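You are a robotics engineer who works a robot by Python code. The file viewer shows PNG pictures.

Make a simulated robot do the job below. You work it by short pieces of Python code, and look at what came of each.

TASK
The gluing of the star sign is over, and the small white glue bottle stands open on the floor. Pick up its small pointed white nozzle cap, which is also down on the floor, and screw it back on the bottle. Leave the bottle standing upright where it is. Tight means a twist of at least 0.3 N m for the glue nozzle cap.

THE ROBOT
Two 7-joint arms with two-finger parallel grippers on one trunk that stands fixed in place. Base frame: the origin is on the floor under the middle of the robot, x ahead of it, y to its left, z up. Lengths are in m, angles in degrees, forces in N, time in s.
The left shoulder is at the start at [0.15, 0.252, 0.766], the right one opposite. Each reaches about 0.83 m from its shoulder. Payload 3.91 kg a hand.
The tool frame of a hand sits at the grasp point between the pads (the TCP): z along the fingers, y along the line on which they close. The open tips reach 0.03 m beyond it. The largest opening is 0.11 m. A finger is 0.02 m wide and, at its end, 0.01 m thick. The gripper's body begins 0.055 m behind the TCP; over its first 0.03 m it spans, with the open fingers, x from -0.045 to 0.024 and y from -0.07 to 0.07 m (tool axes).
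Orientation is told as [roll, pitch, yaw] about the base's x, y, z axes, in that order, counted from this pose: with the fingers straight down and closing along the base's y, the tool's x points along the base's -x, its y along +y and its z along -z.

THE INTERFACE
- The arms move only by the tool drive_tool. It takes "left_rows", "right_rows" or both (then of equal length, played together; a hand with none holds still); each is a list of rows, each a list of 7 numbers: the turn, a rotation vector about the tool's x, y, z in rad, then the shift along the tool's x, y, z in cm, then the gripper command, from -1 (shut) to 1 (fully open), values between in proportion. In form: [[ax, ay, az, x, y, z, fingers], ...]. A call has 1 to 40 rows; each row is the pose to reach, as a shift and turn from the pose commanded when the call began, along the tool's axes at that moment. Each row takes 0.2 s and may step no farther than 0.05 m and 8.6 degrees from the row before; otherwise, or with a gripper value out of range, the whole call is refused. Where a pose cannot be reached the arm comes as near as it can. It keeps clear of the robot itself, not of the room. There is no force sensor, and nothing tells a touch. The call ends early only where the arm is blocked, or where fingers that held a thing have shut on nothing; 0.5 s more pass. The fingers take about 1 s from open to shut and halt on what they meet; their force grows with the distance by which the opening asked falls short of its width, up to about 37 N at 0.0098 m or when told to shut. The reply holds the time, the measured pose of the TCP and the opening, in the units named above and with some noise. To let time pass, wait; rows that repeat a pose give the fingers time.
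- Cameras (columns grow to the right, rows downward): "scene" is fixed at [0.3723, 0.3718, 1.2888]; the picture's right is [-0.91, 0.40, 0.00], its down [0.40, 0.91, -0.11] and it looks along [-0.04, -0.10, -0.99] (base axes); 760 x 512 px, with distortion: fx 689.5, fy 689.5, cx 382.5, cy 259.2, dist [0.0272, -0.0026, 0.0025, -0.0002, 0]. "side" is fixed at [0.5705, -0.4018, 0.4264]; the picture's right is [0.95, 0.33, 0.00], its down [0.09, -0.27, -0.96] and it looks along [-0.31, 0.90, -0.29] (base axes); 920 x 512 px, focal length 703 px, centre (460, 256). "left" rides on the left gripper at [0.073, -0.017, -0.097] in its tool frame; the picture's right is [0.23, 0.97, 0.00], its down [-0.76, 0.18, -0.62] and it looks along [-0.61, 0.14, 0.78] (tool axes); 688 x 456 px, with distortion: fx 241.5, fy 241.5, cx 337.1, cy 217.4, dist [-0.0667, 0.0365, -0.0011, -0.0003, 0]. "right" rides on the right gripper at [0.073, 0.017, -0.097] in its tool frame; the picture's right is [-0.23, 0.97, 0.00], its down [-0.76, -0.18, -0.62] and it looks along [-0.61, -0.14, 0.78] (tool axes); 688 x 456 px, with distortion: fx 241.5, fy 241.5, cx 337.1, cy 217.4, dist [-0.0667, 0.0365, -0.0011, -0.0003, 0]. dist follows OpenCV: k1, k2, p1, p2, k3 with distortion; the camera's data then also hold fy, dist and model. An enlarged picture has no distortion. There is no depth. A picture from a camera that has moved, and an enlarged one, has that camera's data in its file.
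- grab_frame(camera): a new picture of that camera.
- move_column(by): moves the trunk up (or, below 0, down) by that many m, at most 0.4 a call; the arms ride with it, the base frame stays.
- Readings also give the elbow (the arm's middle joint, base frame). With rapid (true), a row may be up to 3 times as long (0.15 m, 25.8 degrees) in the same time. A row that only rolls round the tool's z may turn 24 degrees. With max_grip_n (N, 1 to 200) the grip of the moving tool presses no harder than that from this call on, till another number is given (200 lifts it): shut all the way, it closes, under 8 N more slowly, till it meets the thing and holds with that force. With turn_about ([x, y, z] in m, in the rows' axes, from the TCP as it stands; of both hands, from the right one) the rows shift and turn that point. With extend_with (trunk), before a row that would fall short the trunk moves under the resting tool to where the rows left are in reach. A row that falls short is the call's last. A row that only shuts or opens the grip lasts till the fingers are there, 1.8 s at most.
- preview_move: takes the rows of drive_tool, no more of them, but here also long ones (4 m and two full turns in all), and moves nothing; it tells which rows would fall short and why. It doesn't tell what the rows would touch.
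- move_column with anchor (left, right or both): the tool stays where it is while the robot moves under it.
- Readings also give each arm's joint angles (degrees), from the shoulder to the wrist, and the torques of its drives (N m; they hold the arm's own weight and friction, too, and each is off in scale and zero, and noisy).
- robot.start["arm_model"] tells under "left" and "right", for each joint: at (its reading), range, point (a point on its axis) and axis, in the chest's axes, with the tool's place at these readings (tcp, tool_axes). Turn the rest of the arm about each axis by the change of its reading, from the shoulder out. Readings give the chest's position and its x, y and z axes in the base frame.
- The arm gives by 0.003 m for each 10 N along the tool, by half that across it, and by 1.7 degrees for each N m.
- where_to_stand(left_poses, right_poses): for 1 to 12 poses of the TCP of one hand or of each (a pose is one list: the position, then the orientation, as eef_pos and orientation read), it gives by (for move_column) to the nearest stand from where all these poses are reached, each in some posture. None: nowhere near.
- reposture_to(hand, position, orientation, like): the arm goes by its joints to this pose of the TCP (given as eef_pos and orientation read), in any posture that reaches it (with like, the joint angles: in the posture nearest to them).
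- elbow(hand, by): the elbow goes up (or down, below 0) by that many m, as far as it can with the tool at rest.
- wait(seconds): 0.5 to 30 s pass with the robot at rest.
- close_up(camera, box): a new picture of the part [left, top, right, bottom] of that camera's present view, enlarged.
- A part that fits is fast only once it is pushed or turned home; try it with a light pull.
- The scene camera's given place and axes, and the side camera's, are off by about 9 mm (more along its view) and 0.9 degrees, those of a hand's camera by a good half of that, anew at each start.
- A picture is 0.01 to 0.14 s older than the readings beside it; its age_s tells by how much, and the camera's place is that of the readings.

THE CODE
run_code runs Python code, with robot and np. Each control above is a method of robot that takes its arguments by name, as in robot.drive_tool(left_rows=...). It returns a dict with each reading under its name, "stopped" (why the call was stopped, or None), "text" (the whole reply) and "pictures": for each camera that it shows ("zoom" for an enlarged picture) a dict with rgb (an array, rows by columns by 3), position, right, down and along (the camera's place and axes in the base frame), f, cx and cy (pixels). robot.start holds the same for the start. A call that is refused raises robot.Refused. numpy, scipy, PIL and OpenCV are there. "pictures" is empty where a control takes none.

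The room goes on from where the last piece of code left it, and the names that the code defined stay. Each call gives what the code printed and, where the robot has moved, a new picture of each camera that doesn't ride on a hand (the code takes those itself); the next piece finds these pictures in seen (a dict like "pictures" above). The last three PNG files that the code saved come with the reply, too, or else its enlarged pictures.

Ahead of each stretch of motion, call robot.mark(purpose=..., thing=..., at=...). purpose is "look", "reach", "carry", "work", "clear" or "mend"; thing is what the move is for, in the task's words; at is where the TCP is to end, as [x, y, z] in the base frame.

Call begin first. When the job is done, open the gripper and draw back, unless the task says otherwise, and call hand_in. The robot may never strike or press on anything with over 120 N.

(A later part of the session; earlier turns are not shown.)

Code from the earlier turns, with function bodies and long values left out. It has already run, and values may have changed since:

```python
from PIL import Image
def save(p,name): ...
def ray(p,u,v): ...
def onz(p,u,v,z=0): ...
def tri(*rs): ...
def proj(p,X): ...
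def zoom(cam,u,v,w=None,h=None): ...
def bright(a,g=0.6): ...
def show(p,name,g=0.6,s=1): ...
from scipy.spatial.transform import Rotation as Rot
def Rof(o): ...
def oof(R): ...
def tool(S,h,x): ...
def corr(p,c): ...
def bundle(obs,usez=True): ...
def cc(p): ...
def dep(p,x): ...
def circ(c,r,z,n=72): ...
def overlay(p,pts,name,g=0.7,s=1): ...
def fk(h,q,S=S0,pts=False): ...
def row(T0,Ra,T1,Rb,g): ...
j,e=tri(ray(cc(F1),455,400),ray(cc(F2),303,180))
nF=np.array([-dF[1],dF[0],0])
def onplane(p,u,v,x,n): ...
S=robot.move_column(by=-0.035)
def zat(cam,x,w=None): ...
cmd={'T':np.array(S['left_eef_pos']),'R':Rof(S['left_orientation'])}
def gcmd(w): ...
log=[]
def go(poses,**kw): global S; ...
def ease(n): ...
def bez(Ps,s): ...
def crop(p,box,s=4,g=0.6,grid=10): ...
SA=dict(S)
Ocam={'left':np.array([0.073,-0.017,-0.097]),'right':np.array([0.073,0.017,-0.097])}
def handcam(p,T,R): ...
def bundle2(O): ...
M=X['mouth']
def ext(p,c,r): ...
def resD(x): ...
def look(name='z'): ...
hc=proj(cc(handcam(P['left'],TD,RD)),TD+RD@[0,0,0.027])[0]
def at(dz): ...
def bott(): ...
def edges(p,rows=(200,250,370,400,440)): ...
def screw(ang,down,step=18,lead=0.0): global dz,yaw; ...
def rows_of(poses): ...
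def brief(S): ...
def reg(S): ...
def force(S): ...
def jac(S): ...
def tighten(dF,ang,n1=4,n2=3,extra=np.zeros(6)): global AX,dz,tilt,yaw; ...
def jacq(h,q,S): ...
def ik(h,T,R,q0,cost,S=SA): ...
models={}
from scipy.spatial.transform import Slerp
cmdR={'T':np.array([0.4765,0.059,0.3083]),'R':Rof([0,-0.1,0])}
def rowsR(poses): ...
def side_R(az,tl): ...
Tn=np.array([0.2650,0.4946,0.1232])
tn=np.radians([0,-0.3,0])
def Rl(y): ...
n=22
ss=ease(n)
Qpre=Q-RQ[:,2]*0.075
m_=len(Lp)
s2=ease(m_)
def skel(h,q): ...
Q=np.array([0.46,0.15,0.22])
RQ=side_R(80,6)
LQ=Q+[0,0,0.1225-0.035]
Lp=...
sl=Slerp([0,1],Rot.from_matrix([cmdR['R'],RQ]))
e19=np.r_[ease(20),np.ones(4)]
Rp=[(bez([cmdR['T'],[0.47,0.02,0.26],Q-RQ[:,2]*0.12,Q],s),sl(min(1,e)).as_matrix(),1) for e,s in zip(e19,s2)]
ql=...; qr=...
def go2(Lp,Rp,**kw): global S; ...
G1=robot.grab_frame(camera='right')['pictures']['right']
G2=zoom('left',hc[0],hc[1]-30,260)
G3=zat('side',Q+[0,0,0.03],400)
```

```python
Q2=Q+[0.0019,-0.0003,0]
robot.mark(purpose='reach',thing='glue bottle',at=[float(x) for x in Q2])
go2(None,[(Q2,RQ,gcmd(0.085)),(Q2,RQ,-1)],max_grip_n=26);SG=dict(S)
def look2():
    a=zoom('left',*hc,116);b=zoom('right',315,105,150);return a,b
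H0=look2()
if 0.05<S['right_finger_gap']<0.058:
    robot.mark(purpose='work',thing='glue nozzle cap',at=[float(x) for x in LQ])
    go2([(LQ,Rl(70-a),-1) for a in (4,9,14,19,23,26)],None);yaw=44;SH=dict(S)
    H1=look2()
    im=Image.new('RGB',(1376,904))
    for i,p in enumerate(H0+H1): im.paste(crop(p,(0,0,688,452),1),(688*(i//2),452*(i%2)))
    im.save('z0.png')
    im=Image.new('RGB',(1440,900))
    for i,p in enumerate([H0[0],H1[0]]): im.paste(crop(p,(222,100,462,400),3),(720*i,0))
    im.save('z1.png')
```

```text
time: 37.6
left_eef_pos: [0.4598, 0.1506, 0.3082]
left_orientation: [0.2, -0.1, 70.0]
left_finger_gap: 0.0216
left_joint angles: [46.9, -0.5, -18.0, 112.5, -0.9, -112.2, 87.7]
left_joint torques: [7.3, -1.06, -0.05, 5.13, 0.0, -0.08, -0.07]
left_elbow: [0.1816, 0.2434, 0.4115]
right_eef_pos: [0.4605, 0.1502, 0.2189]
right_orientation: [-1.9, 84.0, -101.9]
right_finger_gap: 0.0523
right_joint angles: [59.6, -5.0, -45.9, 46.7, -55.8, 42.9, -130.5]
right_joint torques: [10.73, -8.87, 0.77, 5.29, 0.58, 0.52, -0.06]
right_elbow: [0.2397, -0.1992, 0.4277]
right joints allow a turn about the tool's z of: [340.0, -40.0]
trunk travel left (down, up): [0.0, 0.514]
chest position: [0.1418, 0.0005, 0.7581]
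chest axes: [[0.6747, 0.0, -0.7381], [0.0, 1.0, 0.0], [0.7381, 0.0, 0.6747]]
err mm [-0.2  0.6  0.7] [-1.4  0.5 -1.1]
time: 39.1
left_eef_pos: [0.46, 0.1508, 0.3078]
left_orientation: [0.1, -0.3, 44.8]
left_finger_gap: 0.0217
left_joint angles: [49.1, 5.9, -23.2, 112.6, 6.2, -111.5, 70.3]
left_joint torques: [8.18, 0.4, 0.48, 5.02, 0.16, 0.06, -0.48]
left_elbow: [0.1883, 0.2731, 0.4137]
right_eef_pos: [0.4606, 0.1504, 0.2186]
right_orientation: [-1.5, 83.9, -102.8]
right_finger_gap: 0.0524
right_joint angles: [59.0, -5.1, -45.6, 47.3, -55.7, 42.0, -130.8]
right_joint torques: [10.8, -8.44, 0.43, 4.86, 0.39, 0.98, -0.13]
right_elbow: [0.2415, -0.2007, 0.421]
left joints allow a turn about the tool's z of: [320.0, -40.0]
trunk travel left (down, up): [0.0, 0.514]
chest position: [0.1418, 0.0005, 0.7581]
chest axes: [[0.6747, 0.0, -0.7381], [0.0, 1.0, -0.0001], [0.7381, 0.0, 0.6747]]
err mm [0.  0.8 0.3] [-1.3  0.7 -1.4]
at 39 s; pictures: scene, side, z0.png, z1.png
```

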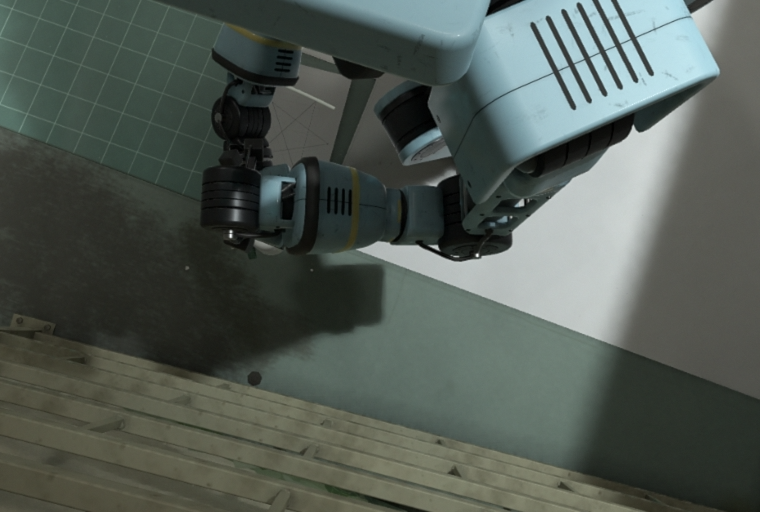

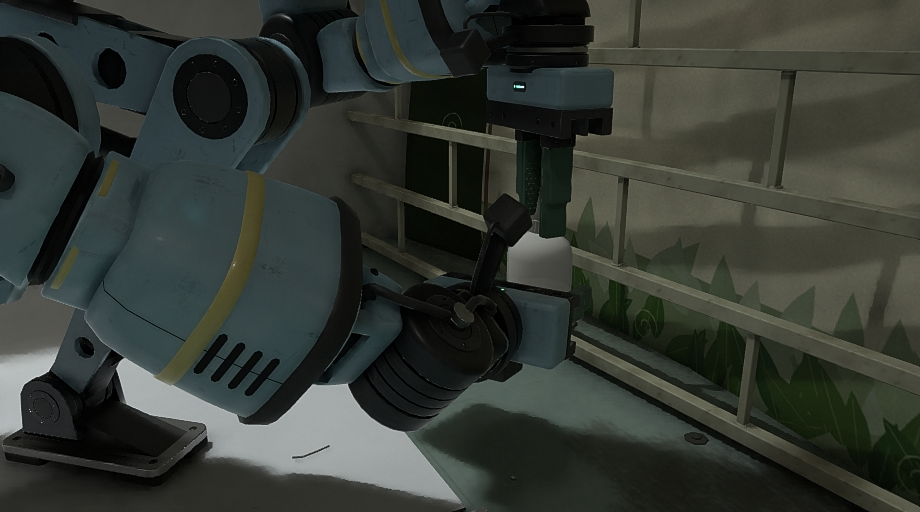

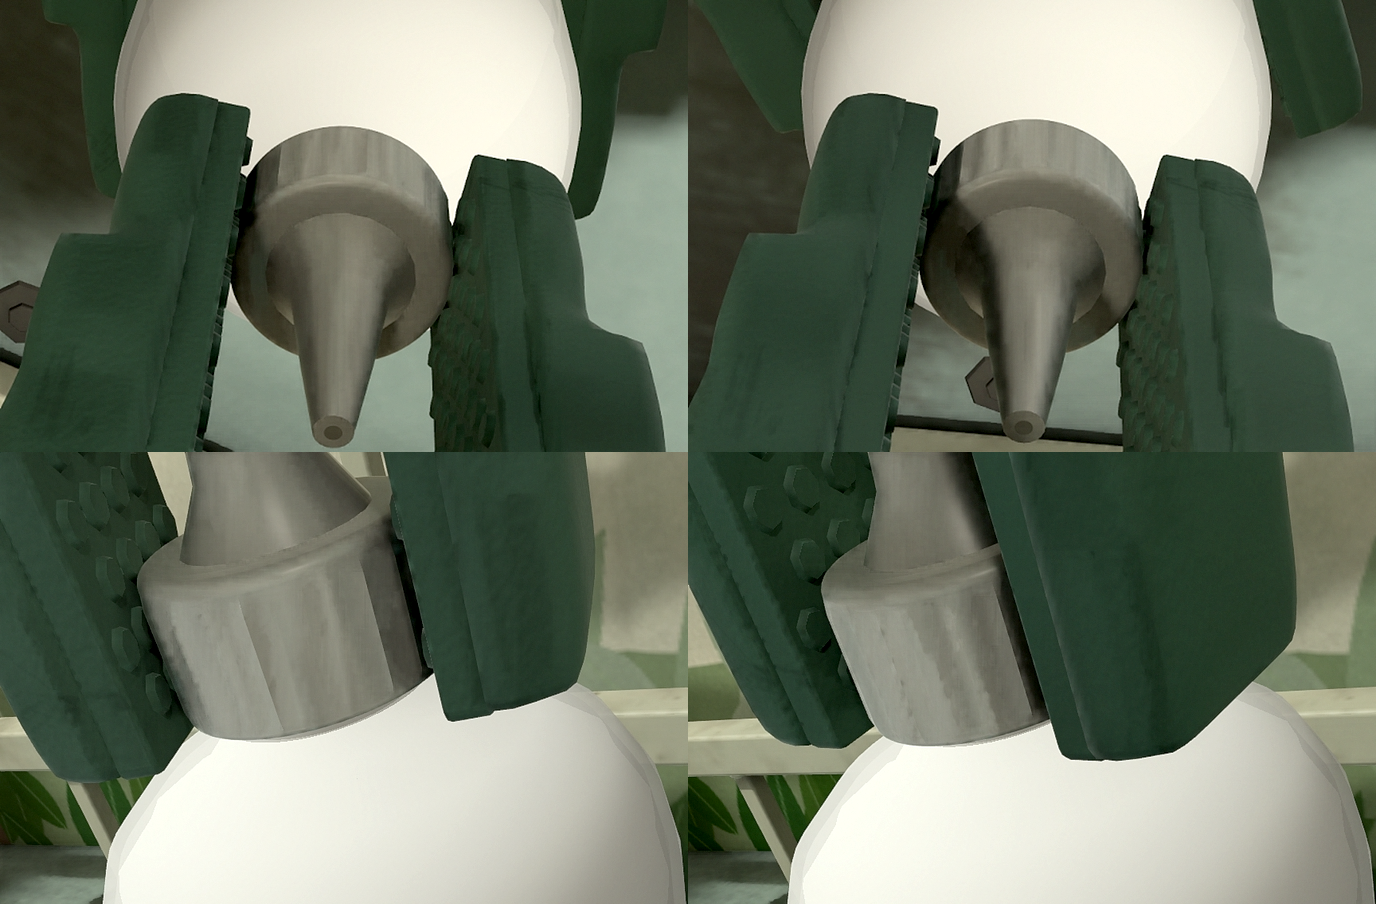

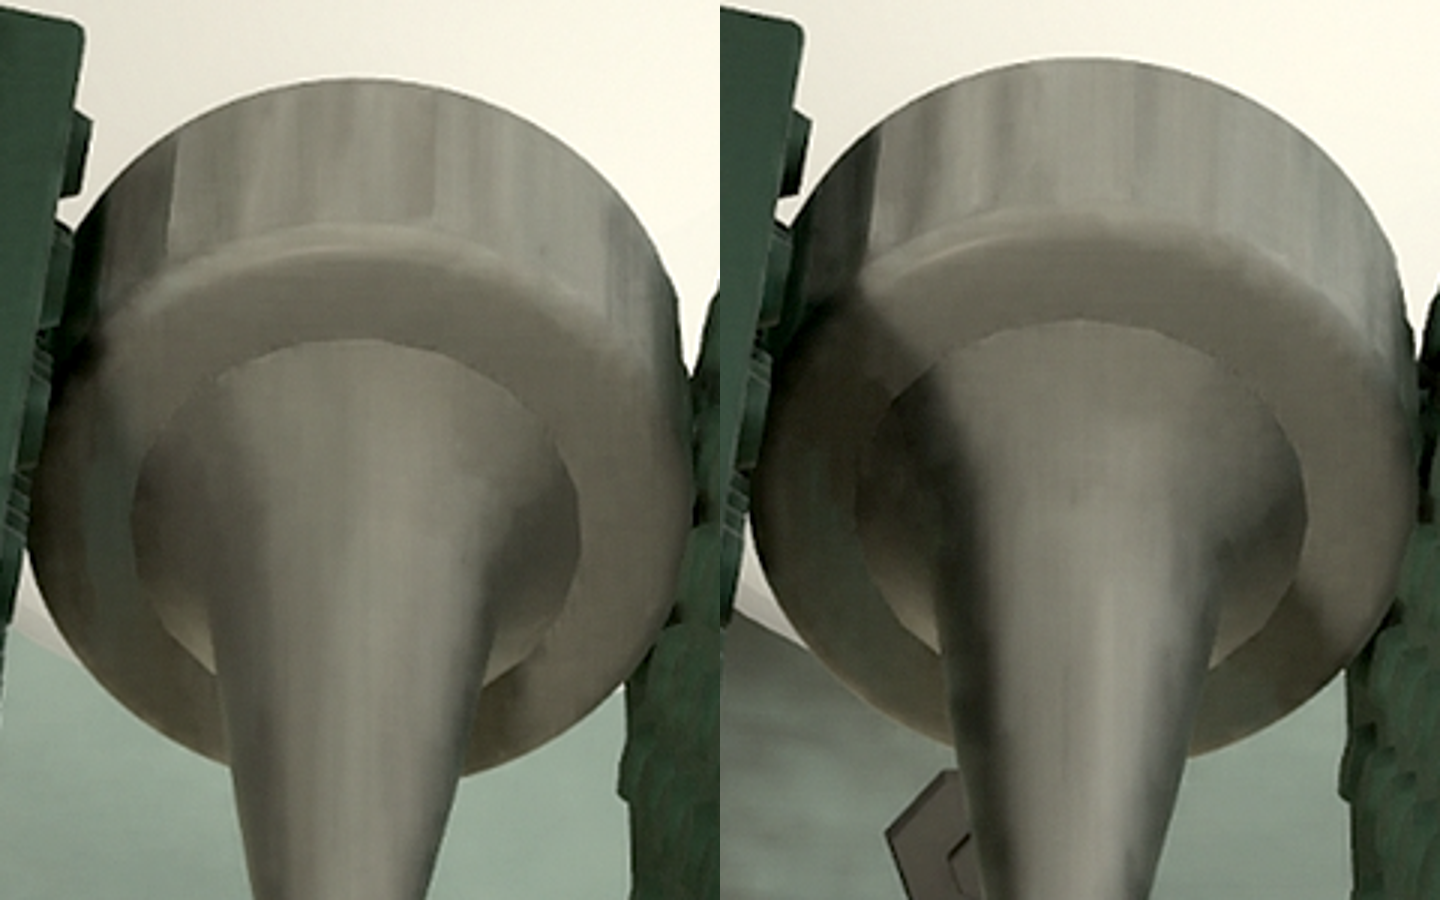

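```python
go2([(LQ,Rl(44-a),-1) for a in (3.5,7,10)],None);yaw=34;SI=dict(S)
H2=look2()
im=Image.new('RGB',(1376,904))
for i,p in enumerate(H1+H2): im.paste(crop(p,(0,0,688,452),1),(688*(i//2),452*(i%2)))
im.save('z0.png')
im=Image.new('RGB',(1440,900))
for i,p in enumerate([H1[0],H2[0]]): im.paste(crop(p,(222,100,462,400),3),(720*i,0))
im.save('z1.png')
```

```text
time: 40.0
left_eef_pos: [0.4612, 0.1513, 0.308]
left_orientation: [0.0, -0.5, 34.1]
left_finger_gap: 0.0222
left_joint angles: [50.5, 9.0, -25.9, 112.8, 9.6, -111.0, 63.4]
left_joint torques: [7.59, -0.07, 1.12, 5.59, 0.41, -0.22, -0.42]
left_elbow: [0.1997, 0.2924, 0.4137]
right_eef_pos: [0.4606, 0.1503, 0.2189]
right_orientation: [-0.7, 84.1, -101.8]
right_finger_gap: 0.0524
right_joint angles: [59.0, -5.0, -45.7, 47.5, -55.8, 42.0, -130.7]
right_joint torques: [10.1, -8.04, 0.54, 5.17, 0.45, 0.75, -0.08]
right_elbow: [0.2423, -0.201, 0.4208]
left joints allow a turn about the tool's z of: [310.0, -50.0]
trunk travel left (down, up): [0.0, 0.514]
chest position: [0.1414, 0.001, 0.7566]
chest axes: [[0.6749, -0.0001, -0.7379], [0.0, 1.0, -0.0001], [0.7379, 0.0001, 0.6749]]
err mm [1.2 1.3 0.5] [-1.3  0.6 -1.1]
at 40 s; pictures: scene, side, z0.png, z1.png
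```

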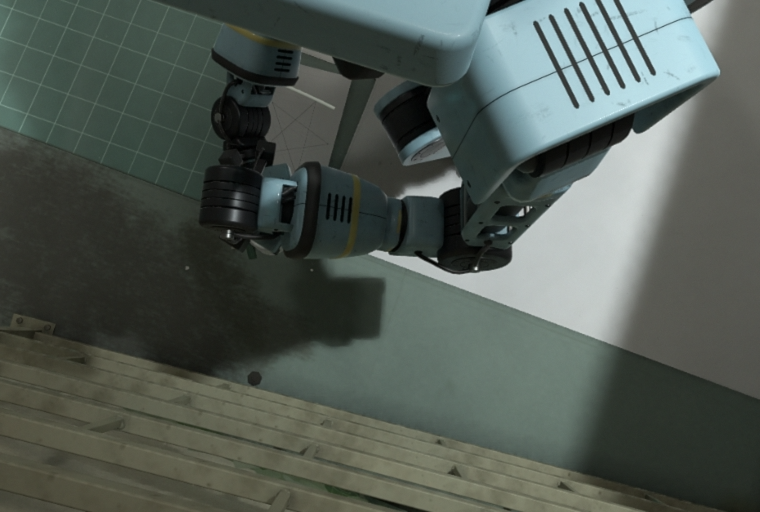

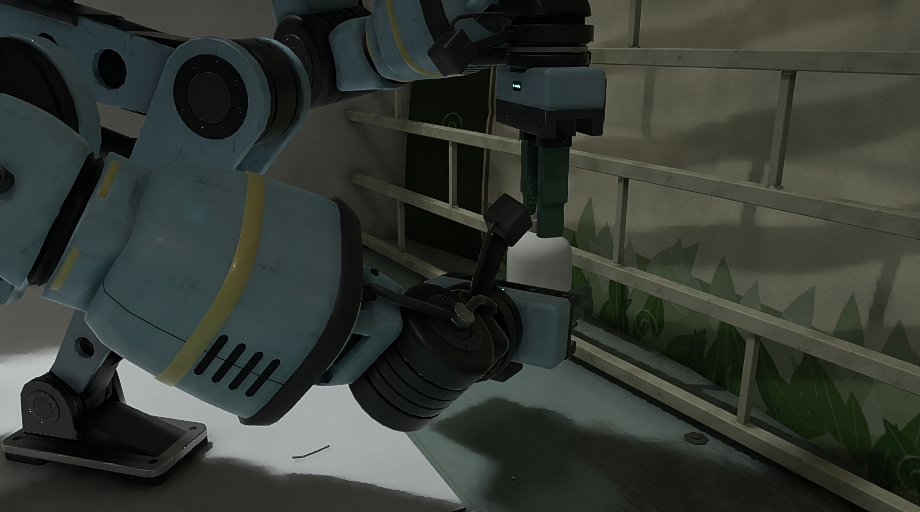

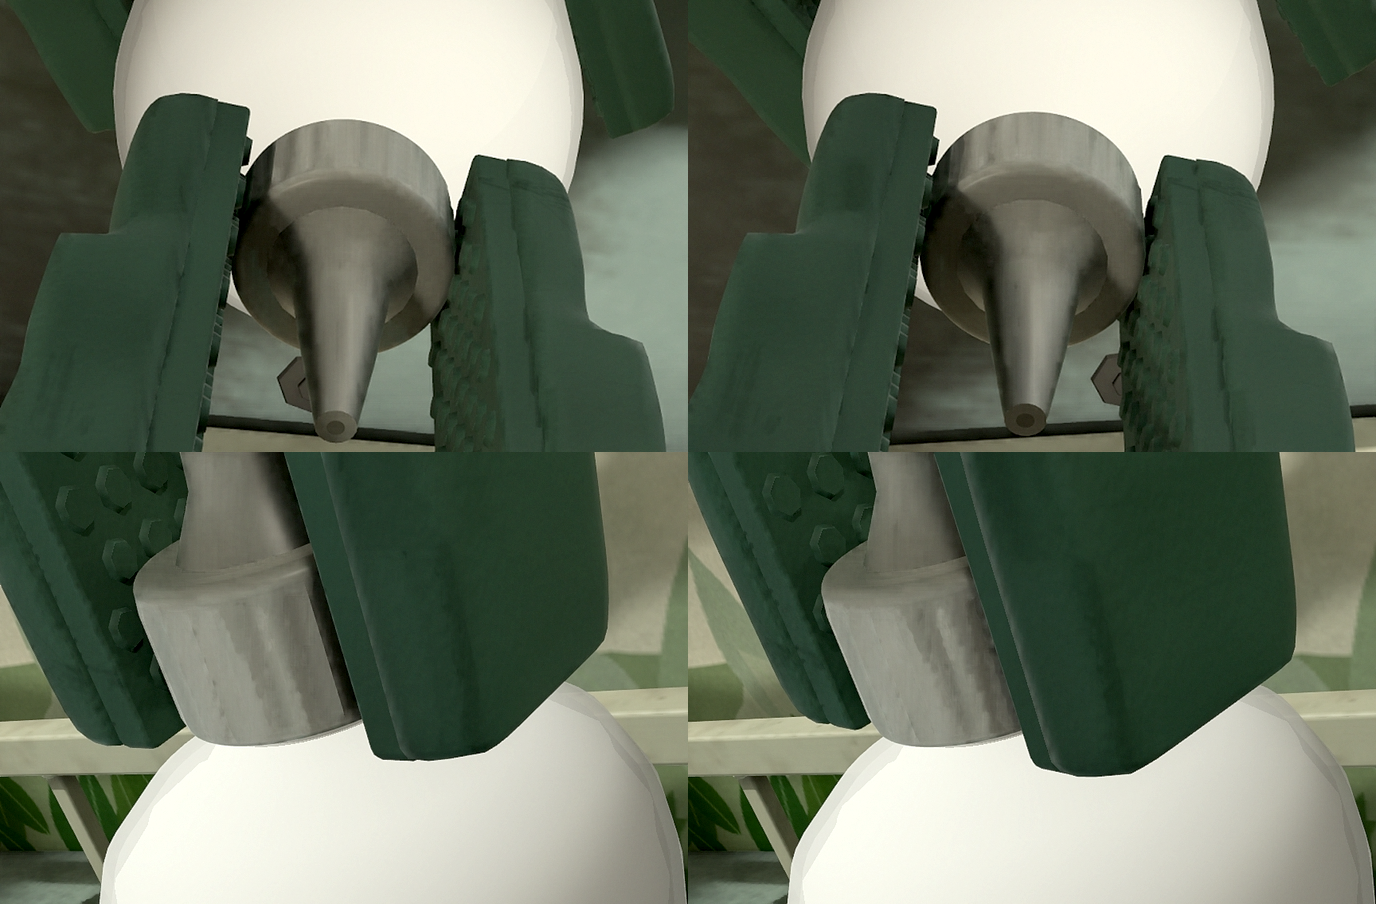

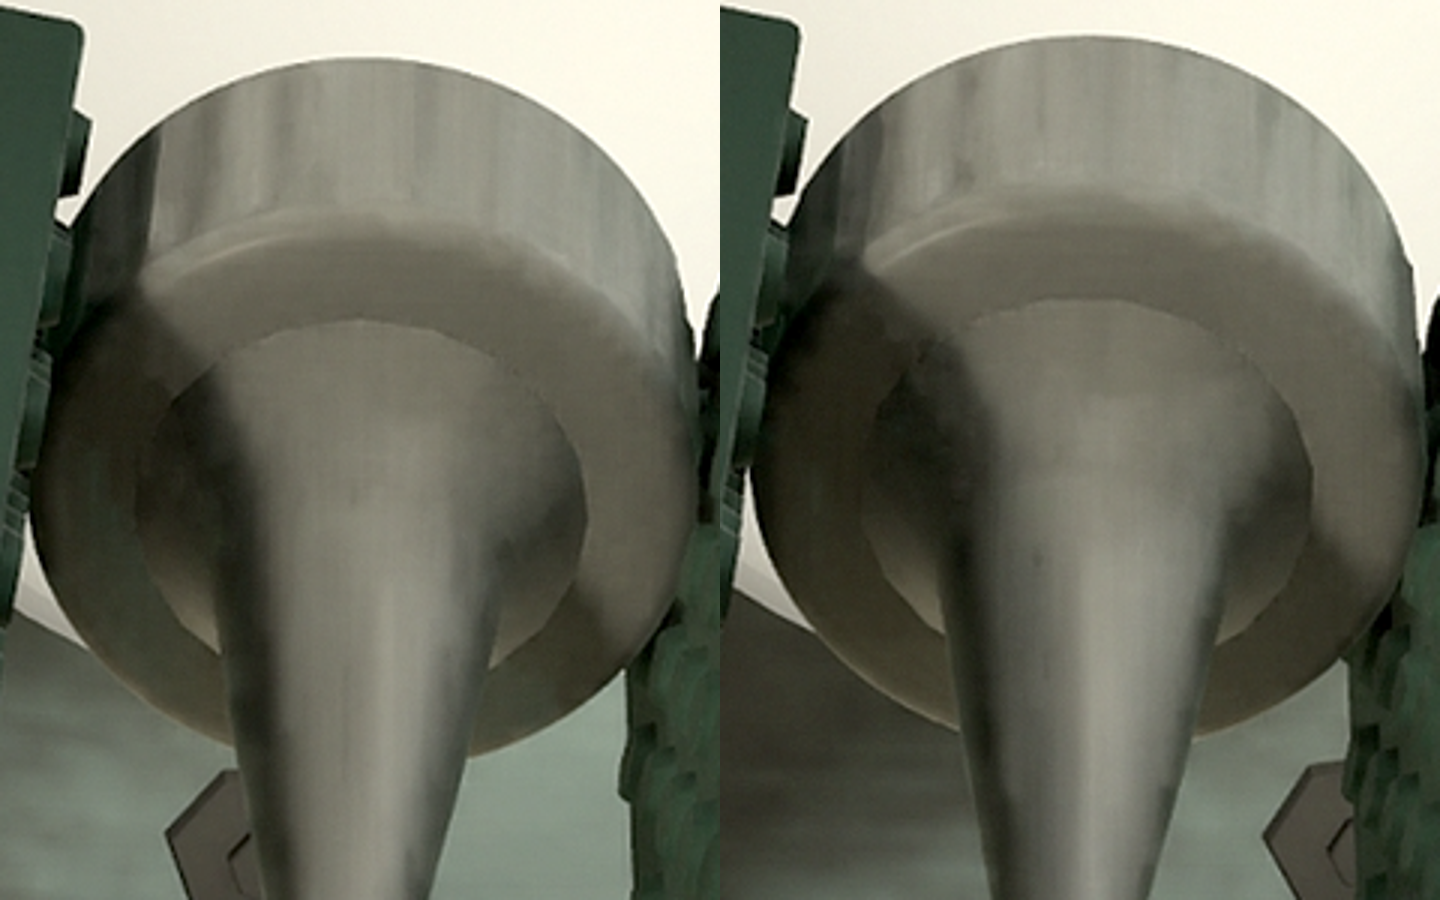

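```python
yf=-45
Rf=Rl(yf);Tf=np.array([M[0],M[1],0.1226])-Rf@np.array([0.0012,0,0])-[0.0003,0.0003,0]
n=21;ss=ease(n)
Lb=[(bez([LQ,[0.48,0.32,0.29],Tf+[0,-0.012,0.11],Tf],s),Rl(34+(yf-34)*(3*s**2-2*s**3)),-1) for s in ss]
Qb=Q2-RQ[:,2]*0.06
Rb=[(Q2+(Qb-Q2)*s,RQ,1) for s in np.r_[ease(7),np.ones(n-7)]]
ql=np.array(S['left_joint angles']);cl=[]
for l in Lb:
    ql,e=ik('left',l[0],l[1],ql,models['raw']);pl,el=skel('left',ql)
    cl.append((min((j-p)@nF-rr-0.011 for p,rr in pl[:18]),min((j-p)@nF-rr-0.011 for p,rr in pl[18:]),l[0][2]))
cl=np.array(cl);print(np.round(cl.T,3))
pv=robot.preview_move(left_rows=rows_of(Lb),right_rows=rowsR(Rb))['text'];print(pv)
if 'every row' in pv and cl[:,0].min()>0.035 and cl[:,1].min()>0.015:
    robot.mark(purpose='clear',thing='glue bottle',at=[float(x) for x in Q2])
    go2(None,[(Q2,RQ,1)])
    if S['right_finger_gap']>0.1 and S['left_finger_gap']>0.02:
        robot.mark(purpose='carry',thing='glue bottle',at=[float(x) for x in Tf])
        go2(Lb,Rb);force(S)
        K1=zat('right',M*[1,1,0.6],130);K2=zoom('left',hc[0],hc[1]-30,260)
        show(K1,'z0.png',0.7,2);show(K2,'z1.png',0.7,2)
```

```text
[[0.192 0.181 0.167 0.152 0.138 0.123 0.11  0.099 0.089 0.08  0.074 0.069
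  0.065 0.062 0.06  0.059 0.058 0.057 0.056 0.055 0.054]
 [0.185 0.173 0.159 0.143 0.126 0.11  0.094 0.08  0.067 0.057 0.049 0.043
  0.038 0.036 0.034 0.034 0.033 0.033 0.032 0.031 0.031]
 [0.306 0.305 0.302 0.299 0.294 0.289 0.282 0.275 0.266 0.255 0.244 0.231
  0.218 0.204 0.19  0.176 0.162 0.15  0.139 0.129 0.123]]
every row is in reach
time: 41.0
left_eef_pos: [0.4608, 0.1512, 0.3077]
left_orientation: [0.1, -0.4, 34.0]
left_finger_gap: 0.0221
left_joint angles: [50.5, 9.0, -25.9, 112.8, 9.7, -111.0, 63.2]
left_joint torques: [7.31, -0.21, 1.81, 5.12, -0.08, -0.01, -0.02]
left_elbow: [0.1997, 0.2924, 0.4137]
right_eef_pos: [0.4603, 0.1499, 0.2184]
right_orientation: [-0.2, 83.9, -100.1]
right_finger_gap: 0.11
right_joint angles: [59.6, -4.9, -46.1, 46.8, -55.9, 42.9, -130.4]
right_joint torques: [11.12, -9.14, 0.83, 5.02, 0.57, 0.57, -0.02]
right_elbow: [0.2454, -0.2008, 0.4247]
right joints allow a turn about the tool's z of: [340.0, -40.0]
trunk travel left (down, up): [0.0, 0.514]
chest position: [0.1413, 0.0009, 0.7567]
chest axes: [[0.6749, 0.0, -0.7379], [0.0, 1.0, 0.0], [0.7379, 0.0, 0.6749]]
err mm [0.8 1.2 0.2] [-1.6  0.2 -1.6]
time: 45.6
left_eef_pos: [0.2624, 0.4907, 0.1229]
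left_orientation: [0.1, -0.1, -44.8]
left_finger_gap: 0.0221
left_joint angles: [15.0, 52.6, -16.6, 87.8, 45.2, -43.2, -32.8]
left_joint torques: [0.24, 8.33, 4.28, 1.68, -0.01, 0.12, -0.09]
left_elbow: [0.0656, 0.5076, 0.5519]
right_eef_pos: [0.4508, 0.0912, 0.2252]
right_orientation: [-0.3, 83.9, -100.2]
right_finger_gap: 0.11
right_joint angles: [55.3, 5.3, -46.7, 60.4, -56.4, 42.6, -125.0]
right_joint torques: [9.45, -5.71, 1.26, 5.24, 0.64, 0.48, -0.07]
right_elbow: [0.2197, -0.2608, 0.4151]
left joints allow a turn about the tool's z of: [240.0, -350.0]
right joints allow a turn about the tool's z of: [350.0, -50.0]
trunk travel left (down, up): [0.0, 0.514]
chest position: [0.1412, 0.0008, 0.757]
chest axes: [[0.6749, 0.0001, -0.7379], [0.0, 1.0, 0.0001], [0.7379, -0.0001, 0.6749]]
err mm [ 0.7 -0.7  0.3] [-0.7  0.3 -1.1]
on floor: F [ 2.5 -0.7 -9.9] M [ 0.19  0.65 -0.02]
at 46 s; pictures: scene, side, z0.png, z1.png
```

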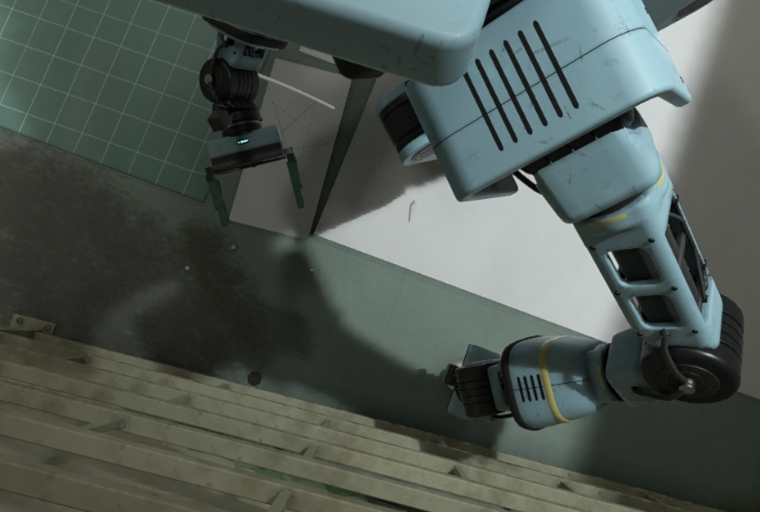

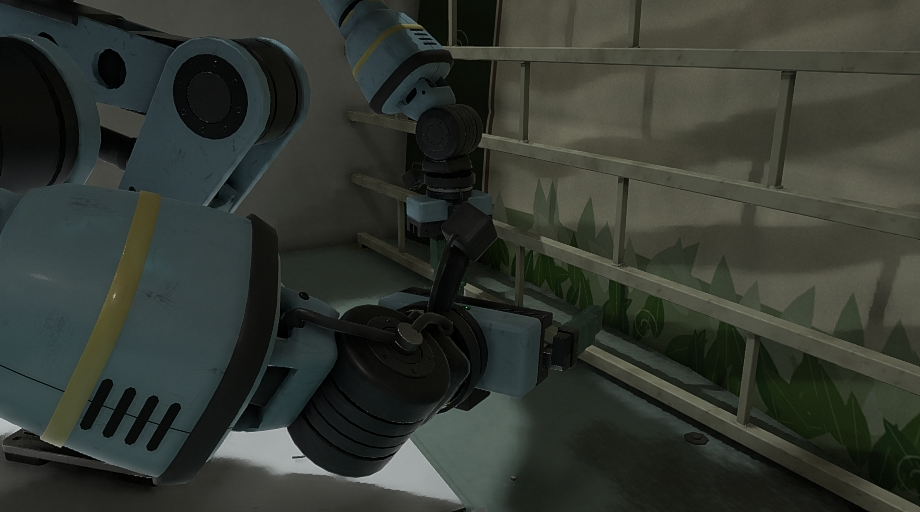

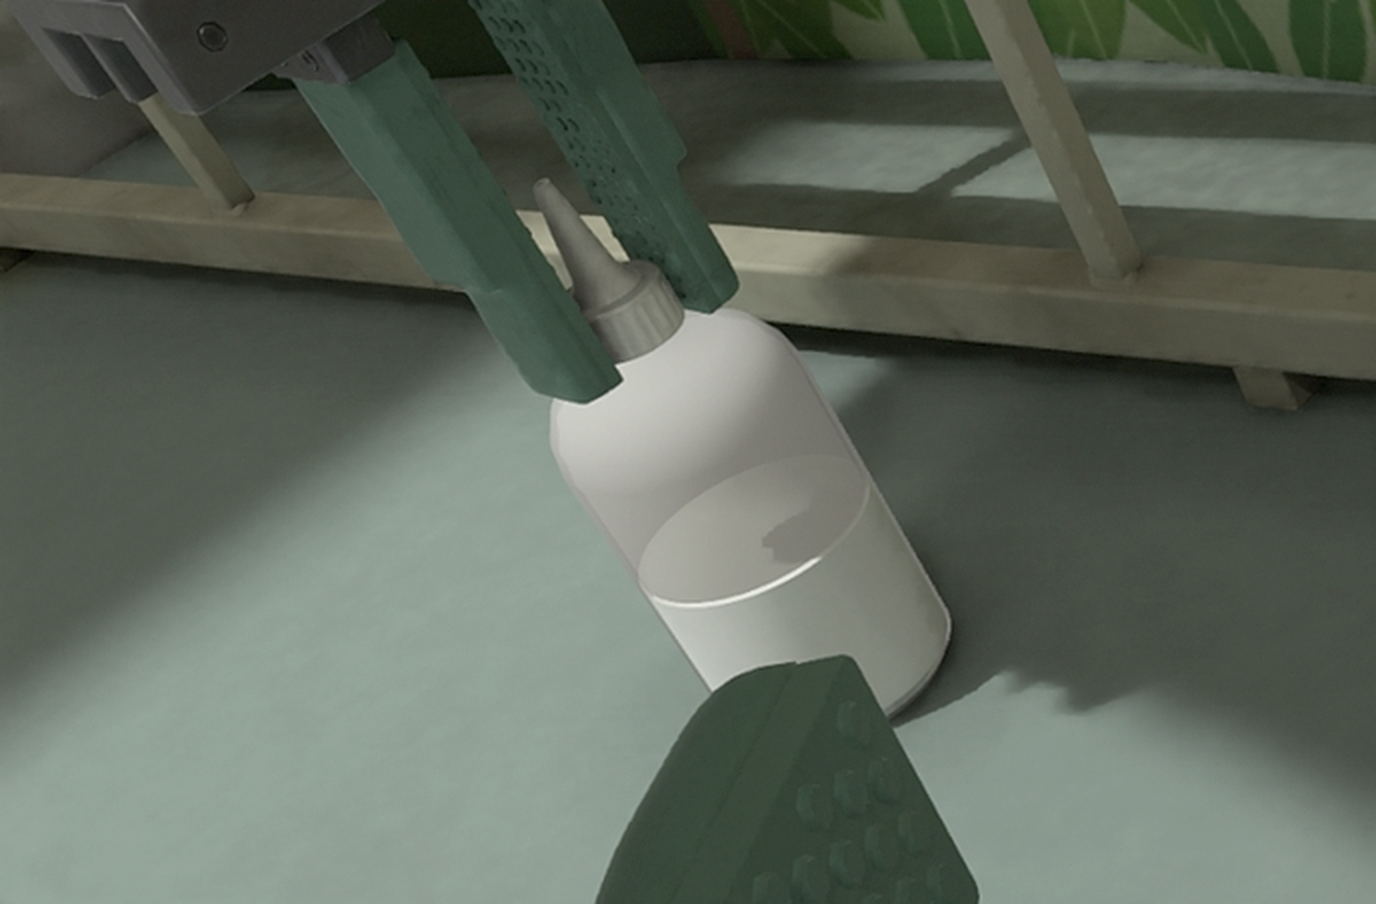

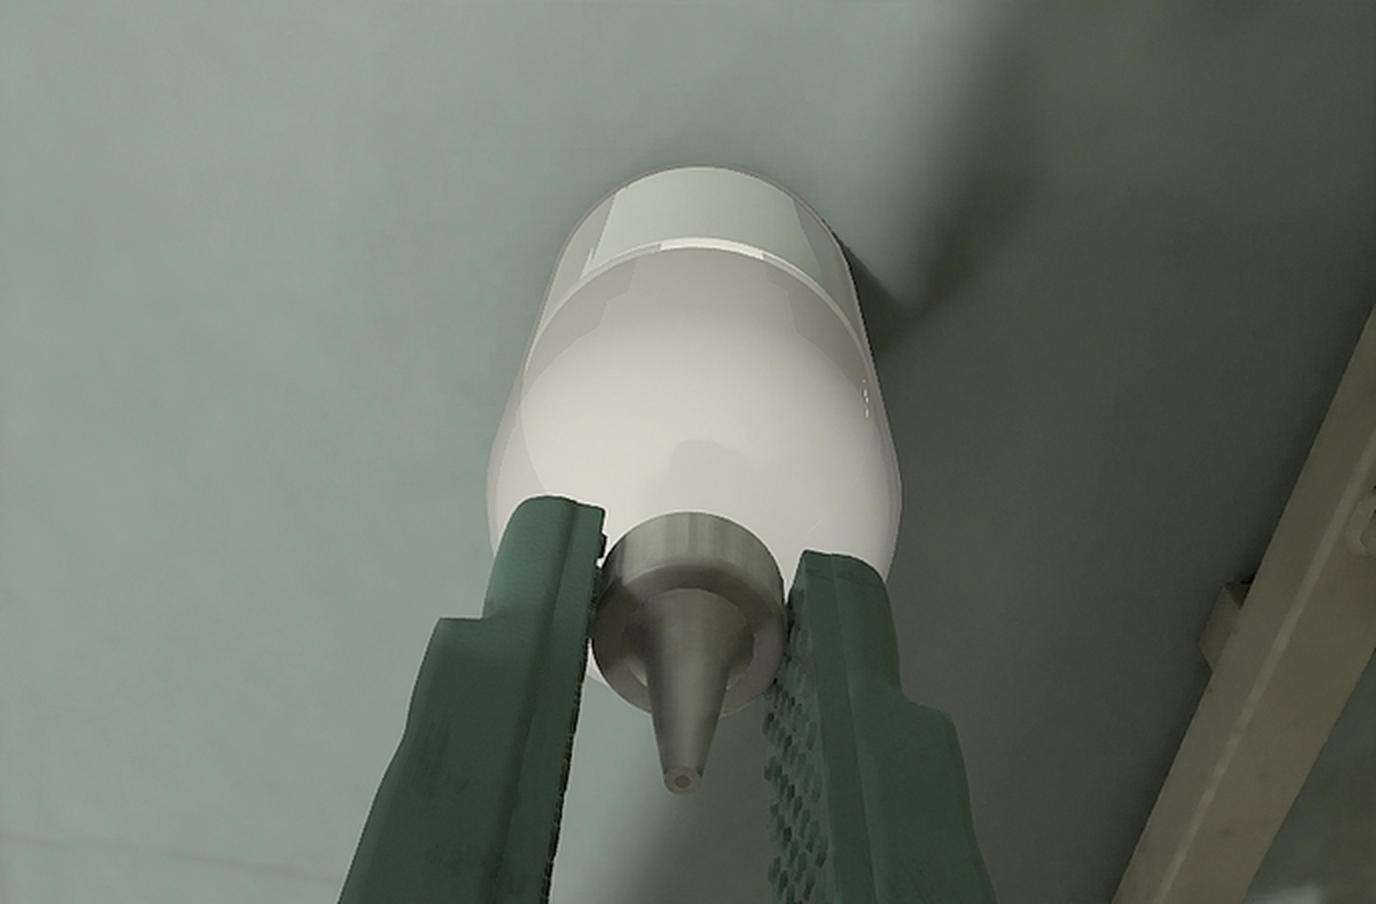

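```python
T0=cmd['T'].copy();Te=np.array([0.235,0.455,0.25])
poses=[(T0,Rf,gcmd(0.05))]+[(bez([T0,T0+[0,0,0.09],Te],s),Rl(yf+15*s),gcmd(min(0.11,0.055+0.09*s))) for s in ease(7)]
pv=robot.preview_move(left_rows=rows_of(poses))['text'];print(pv)
if 'every row' in pv:
    robot.mark(purpose='clear',thing='glue nozzle cap',at=[float(x) for x in Te])
    go2(poses,None)
    K1=zat('right',M*[1,1,0.7],116);K2=zat('left',M*[1,1,0.8],130)
    ov=[circ(M,0.0273,0.006),circ(M,0.0018,0.1283,16)]
    overlay(K1,ov,'z0.png',s=2);overlay(K2,ov,'z1.png',s=2)
```

```text
every row is in reach
time: 48.1
left_eef_pos: [0.2355, 0.4555, 0.2497]
left_orientation: [-0.1, -0.3, -29.9]
left_finger_gap: 0.1101
left_joint angles: [-16.3, 58.8, 9.7, 119.8, 40.9, -52.8, -4.2]
left_joint torques: [-1.63, 5.06, 4.28, 2.65, 0.02, -0.06, -0.08]
left_elbow: [0.0166, 0.5388, 0.6422]
right_eef_pos: [0.4511, 0.0913, 0.2253]
right_orientation: [-0.4, 83.9, -100.3]
right_finger_gap: 0.11
right_joint angles: [55.4, 5.3, -46.7, 60.3, -56.4, 42.7, -125.1]
right_joint torques: [9.81, -5.85, 1.36, 5.1, 0.59, 0.46, 0.0]
right_elbow: [0.2197, -0.2634, 0.4133]
left joints allow a turn about the tool's z of: [200.0, -210.0]
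trunk travel left (down, up): [0.0, 0.514]
chest position: [0.1412, 0.0002, 0.7585]
chest axes: [[0.6746, 0.0, -0.7382], [0.0, 1.0, 0.0], [0.7382, 0.0, 0.6746]]
err mm [ 0.5  0.5 -0.3] [-0.4  0.4 -1. ]
at 48 s; pictures: scene, side, z0.png, z1.png
```

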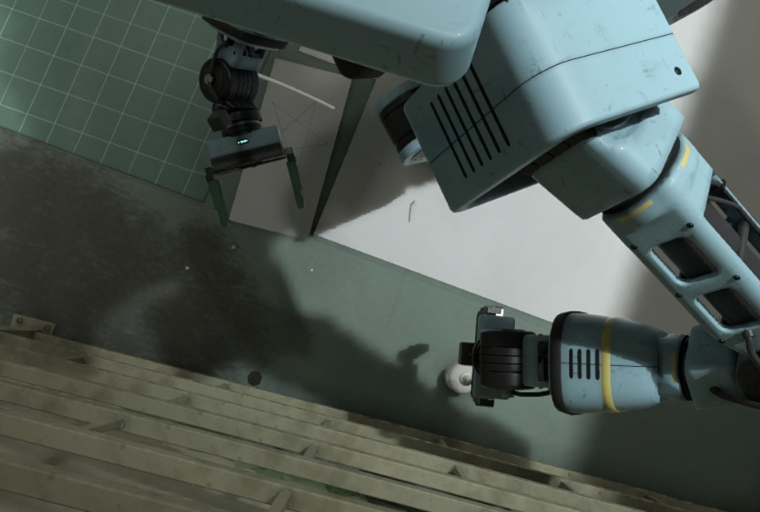

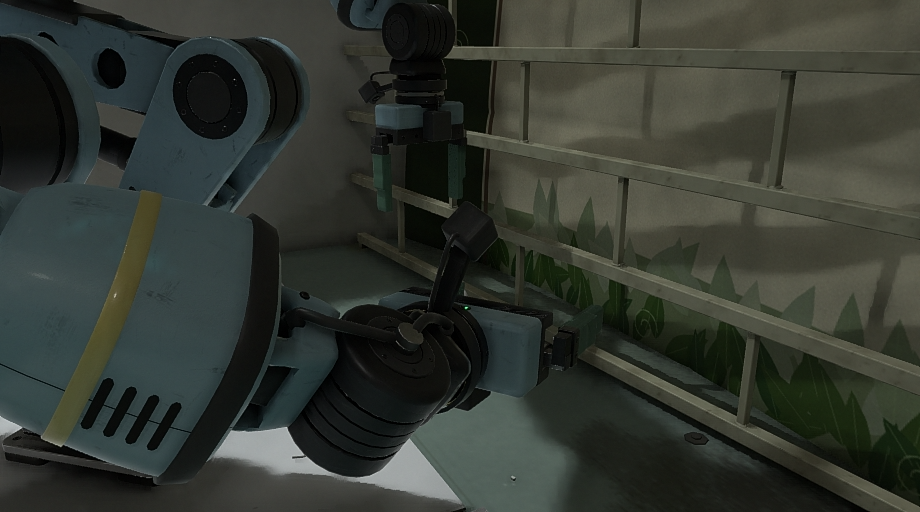

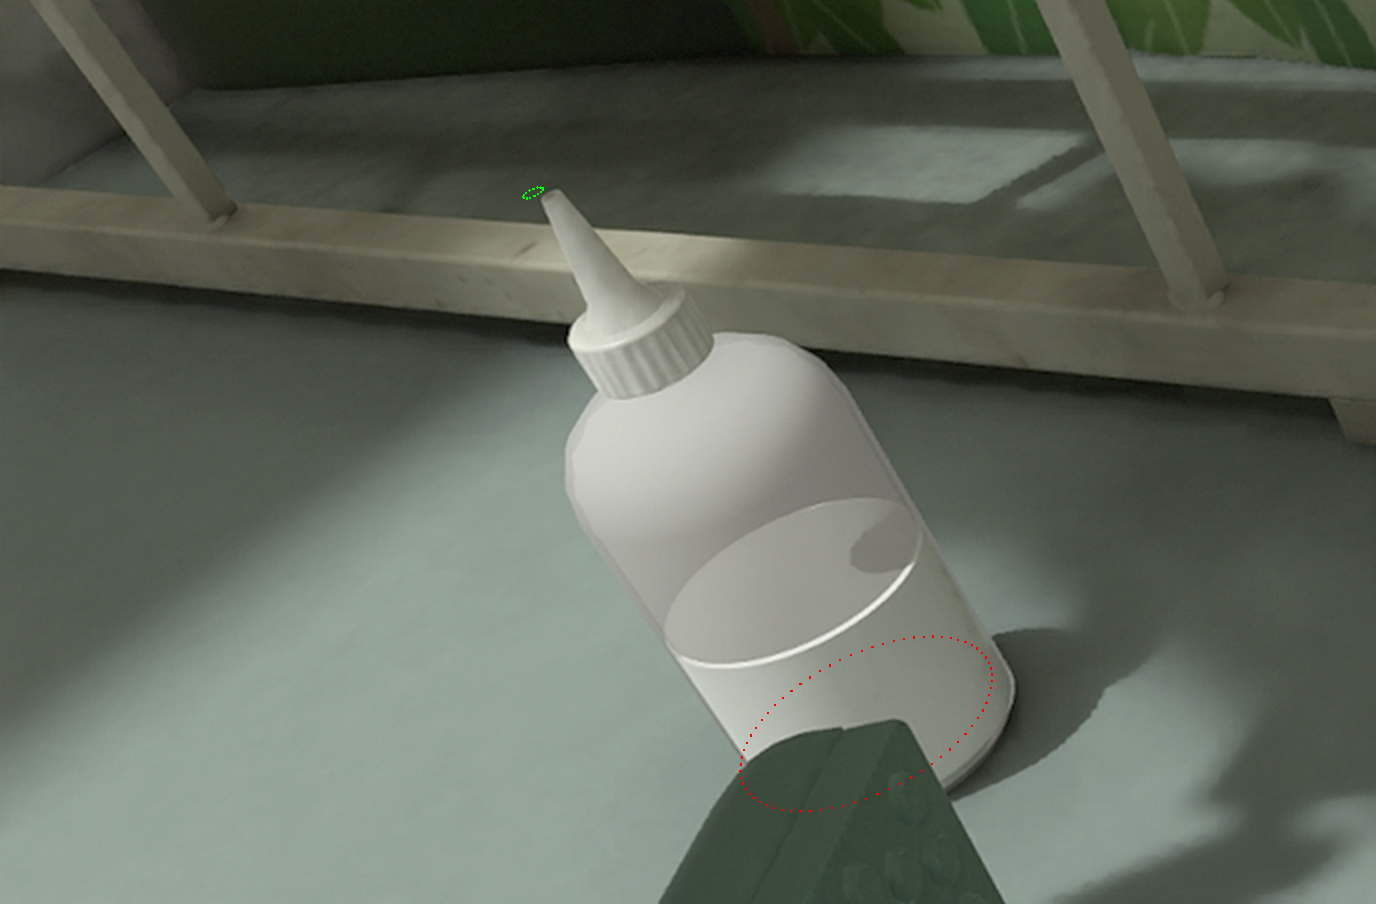

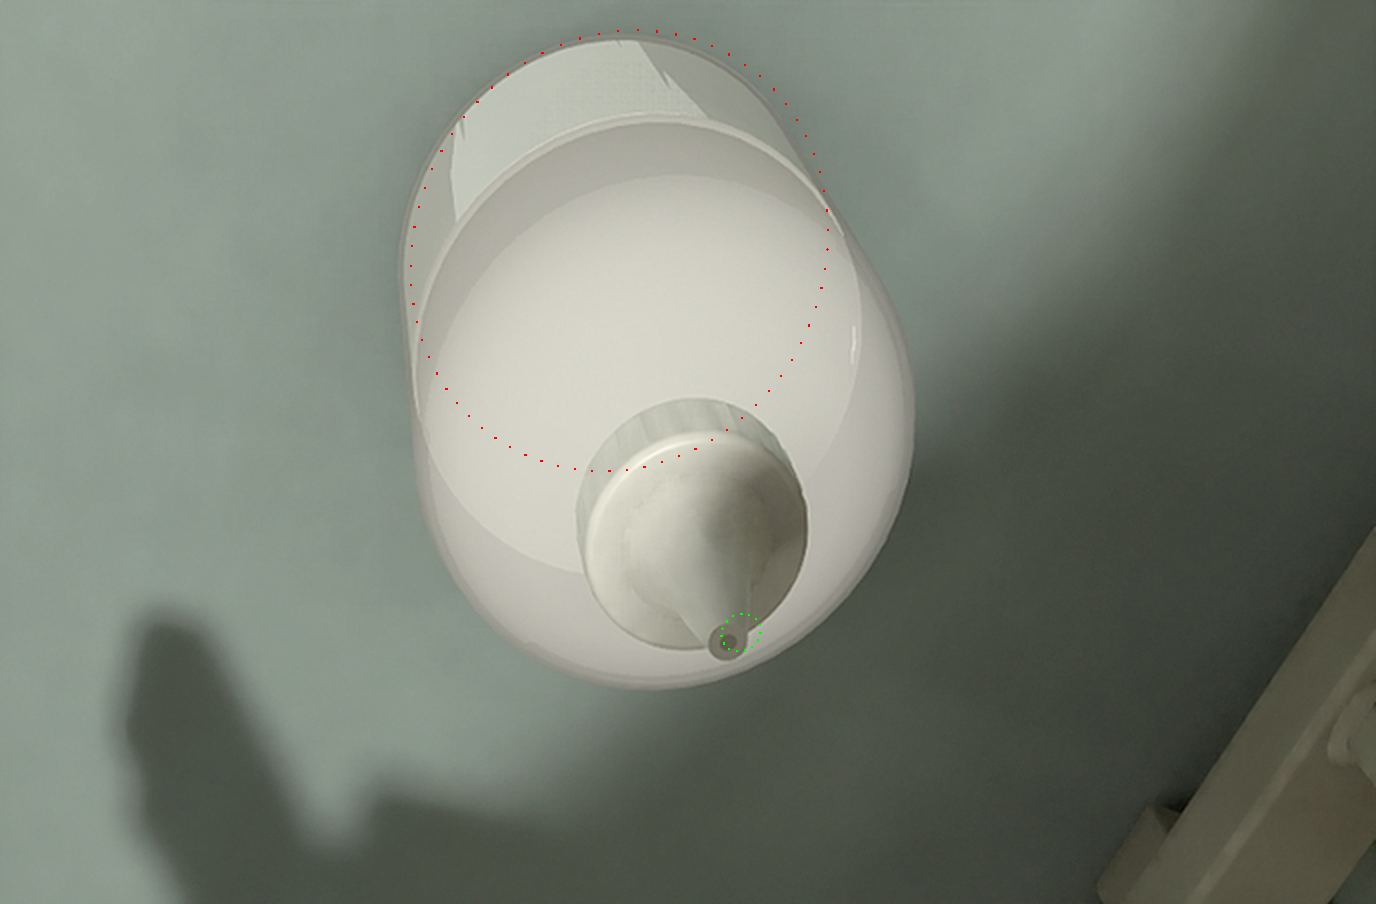

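Request:
hand_in()

```text
Handed in.
```

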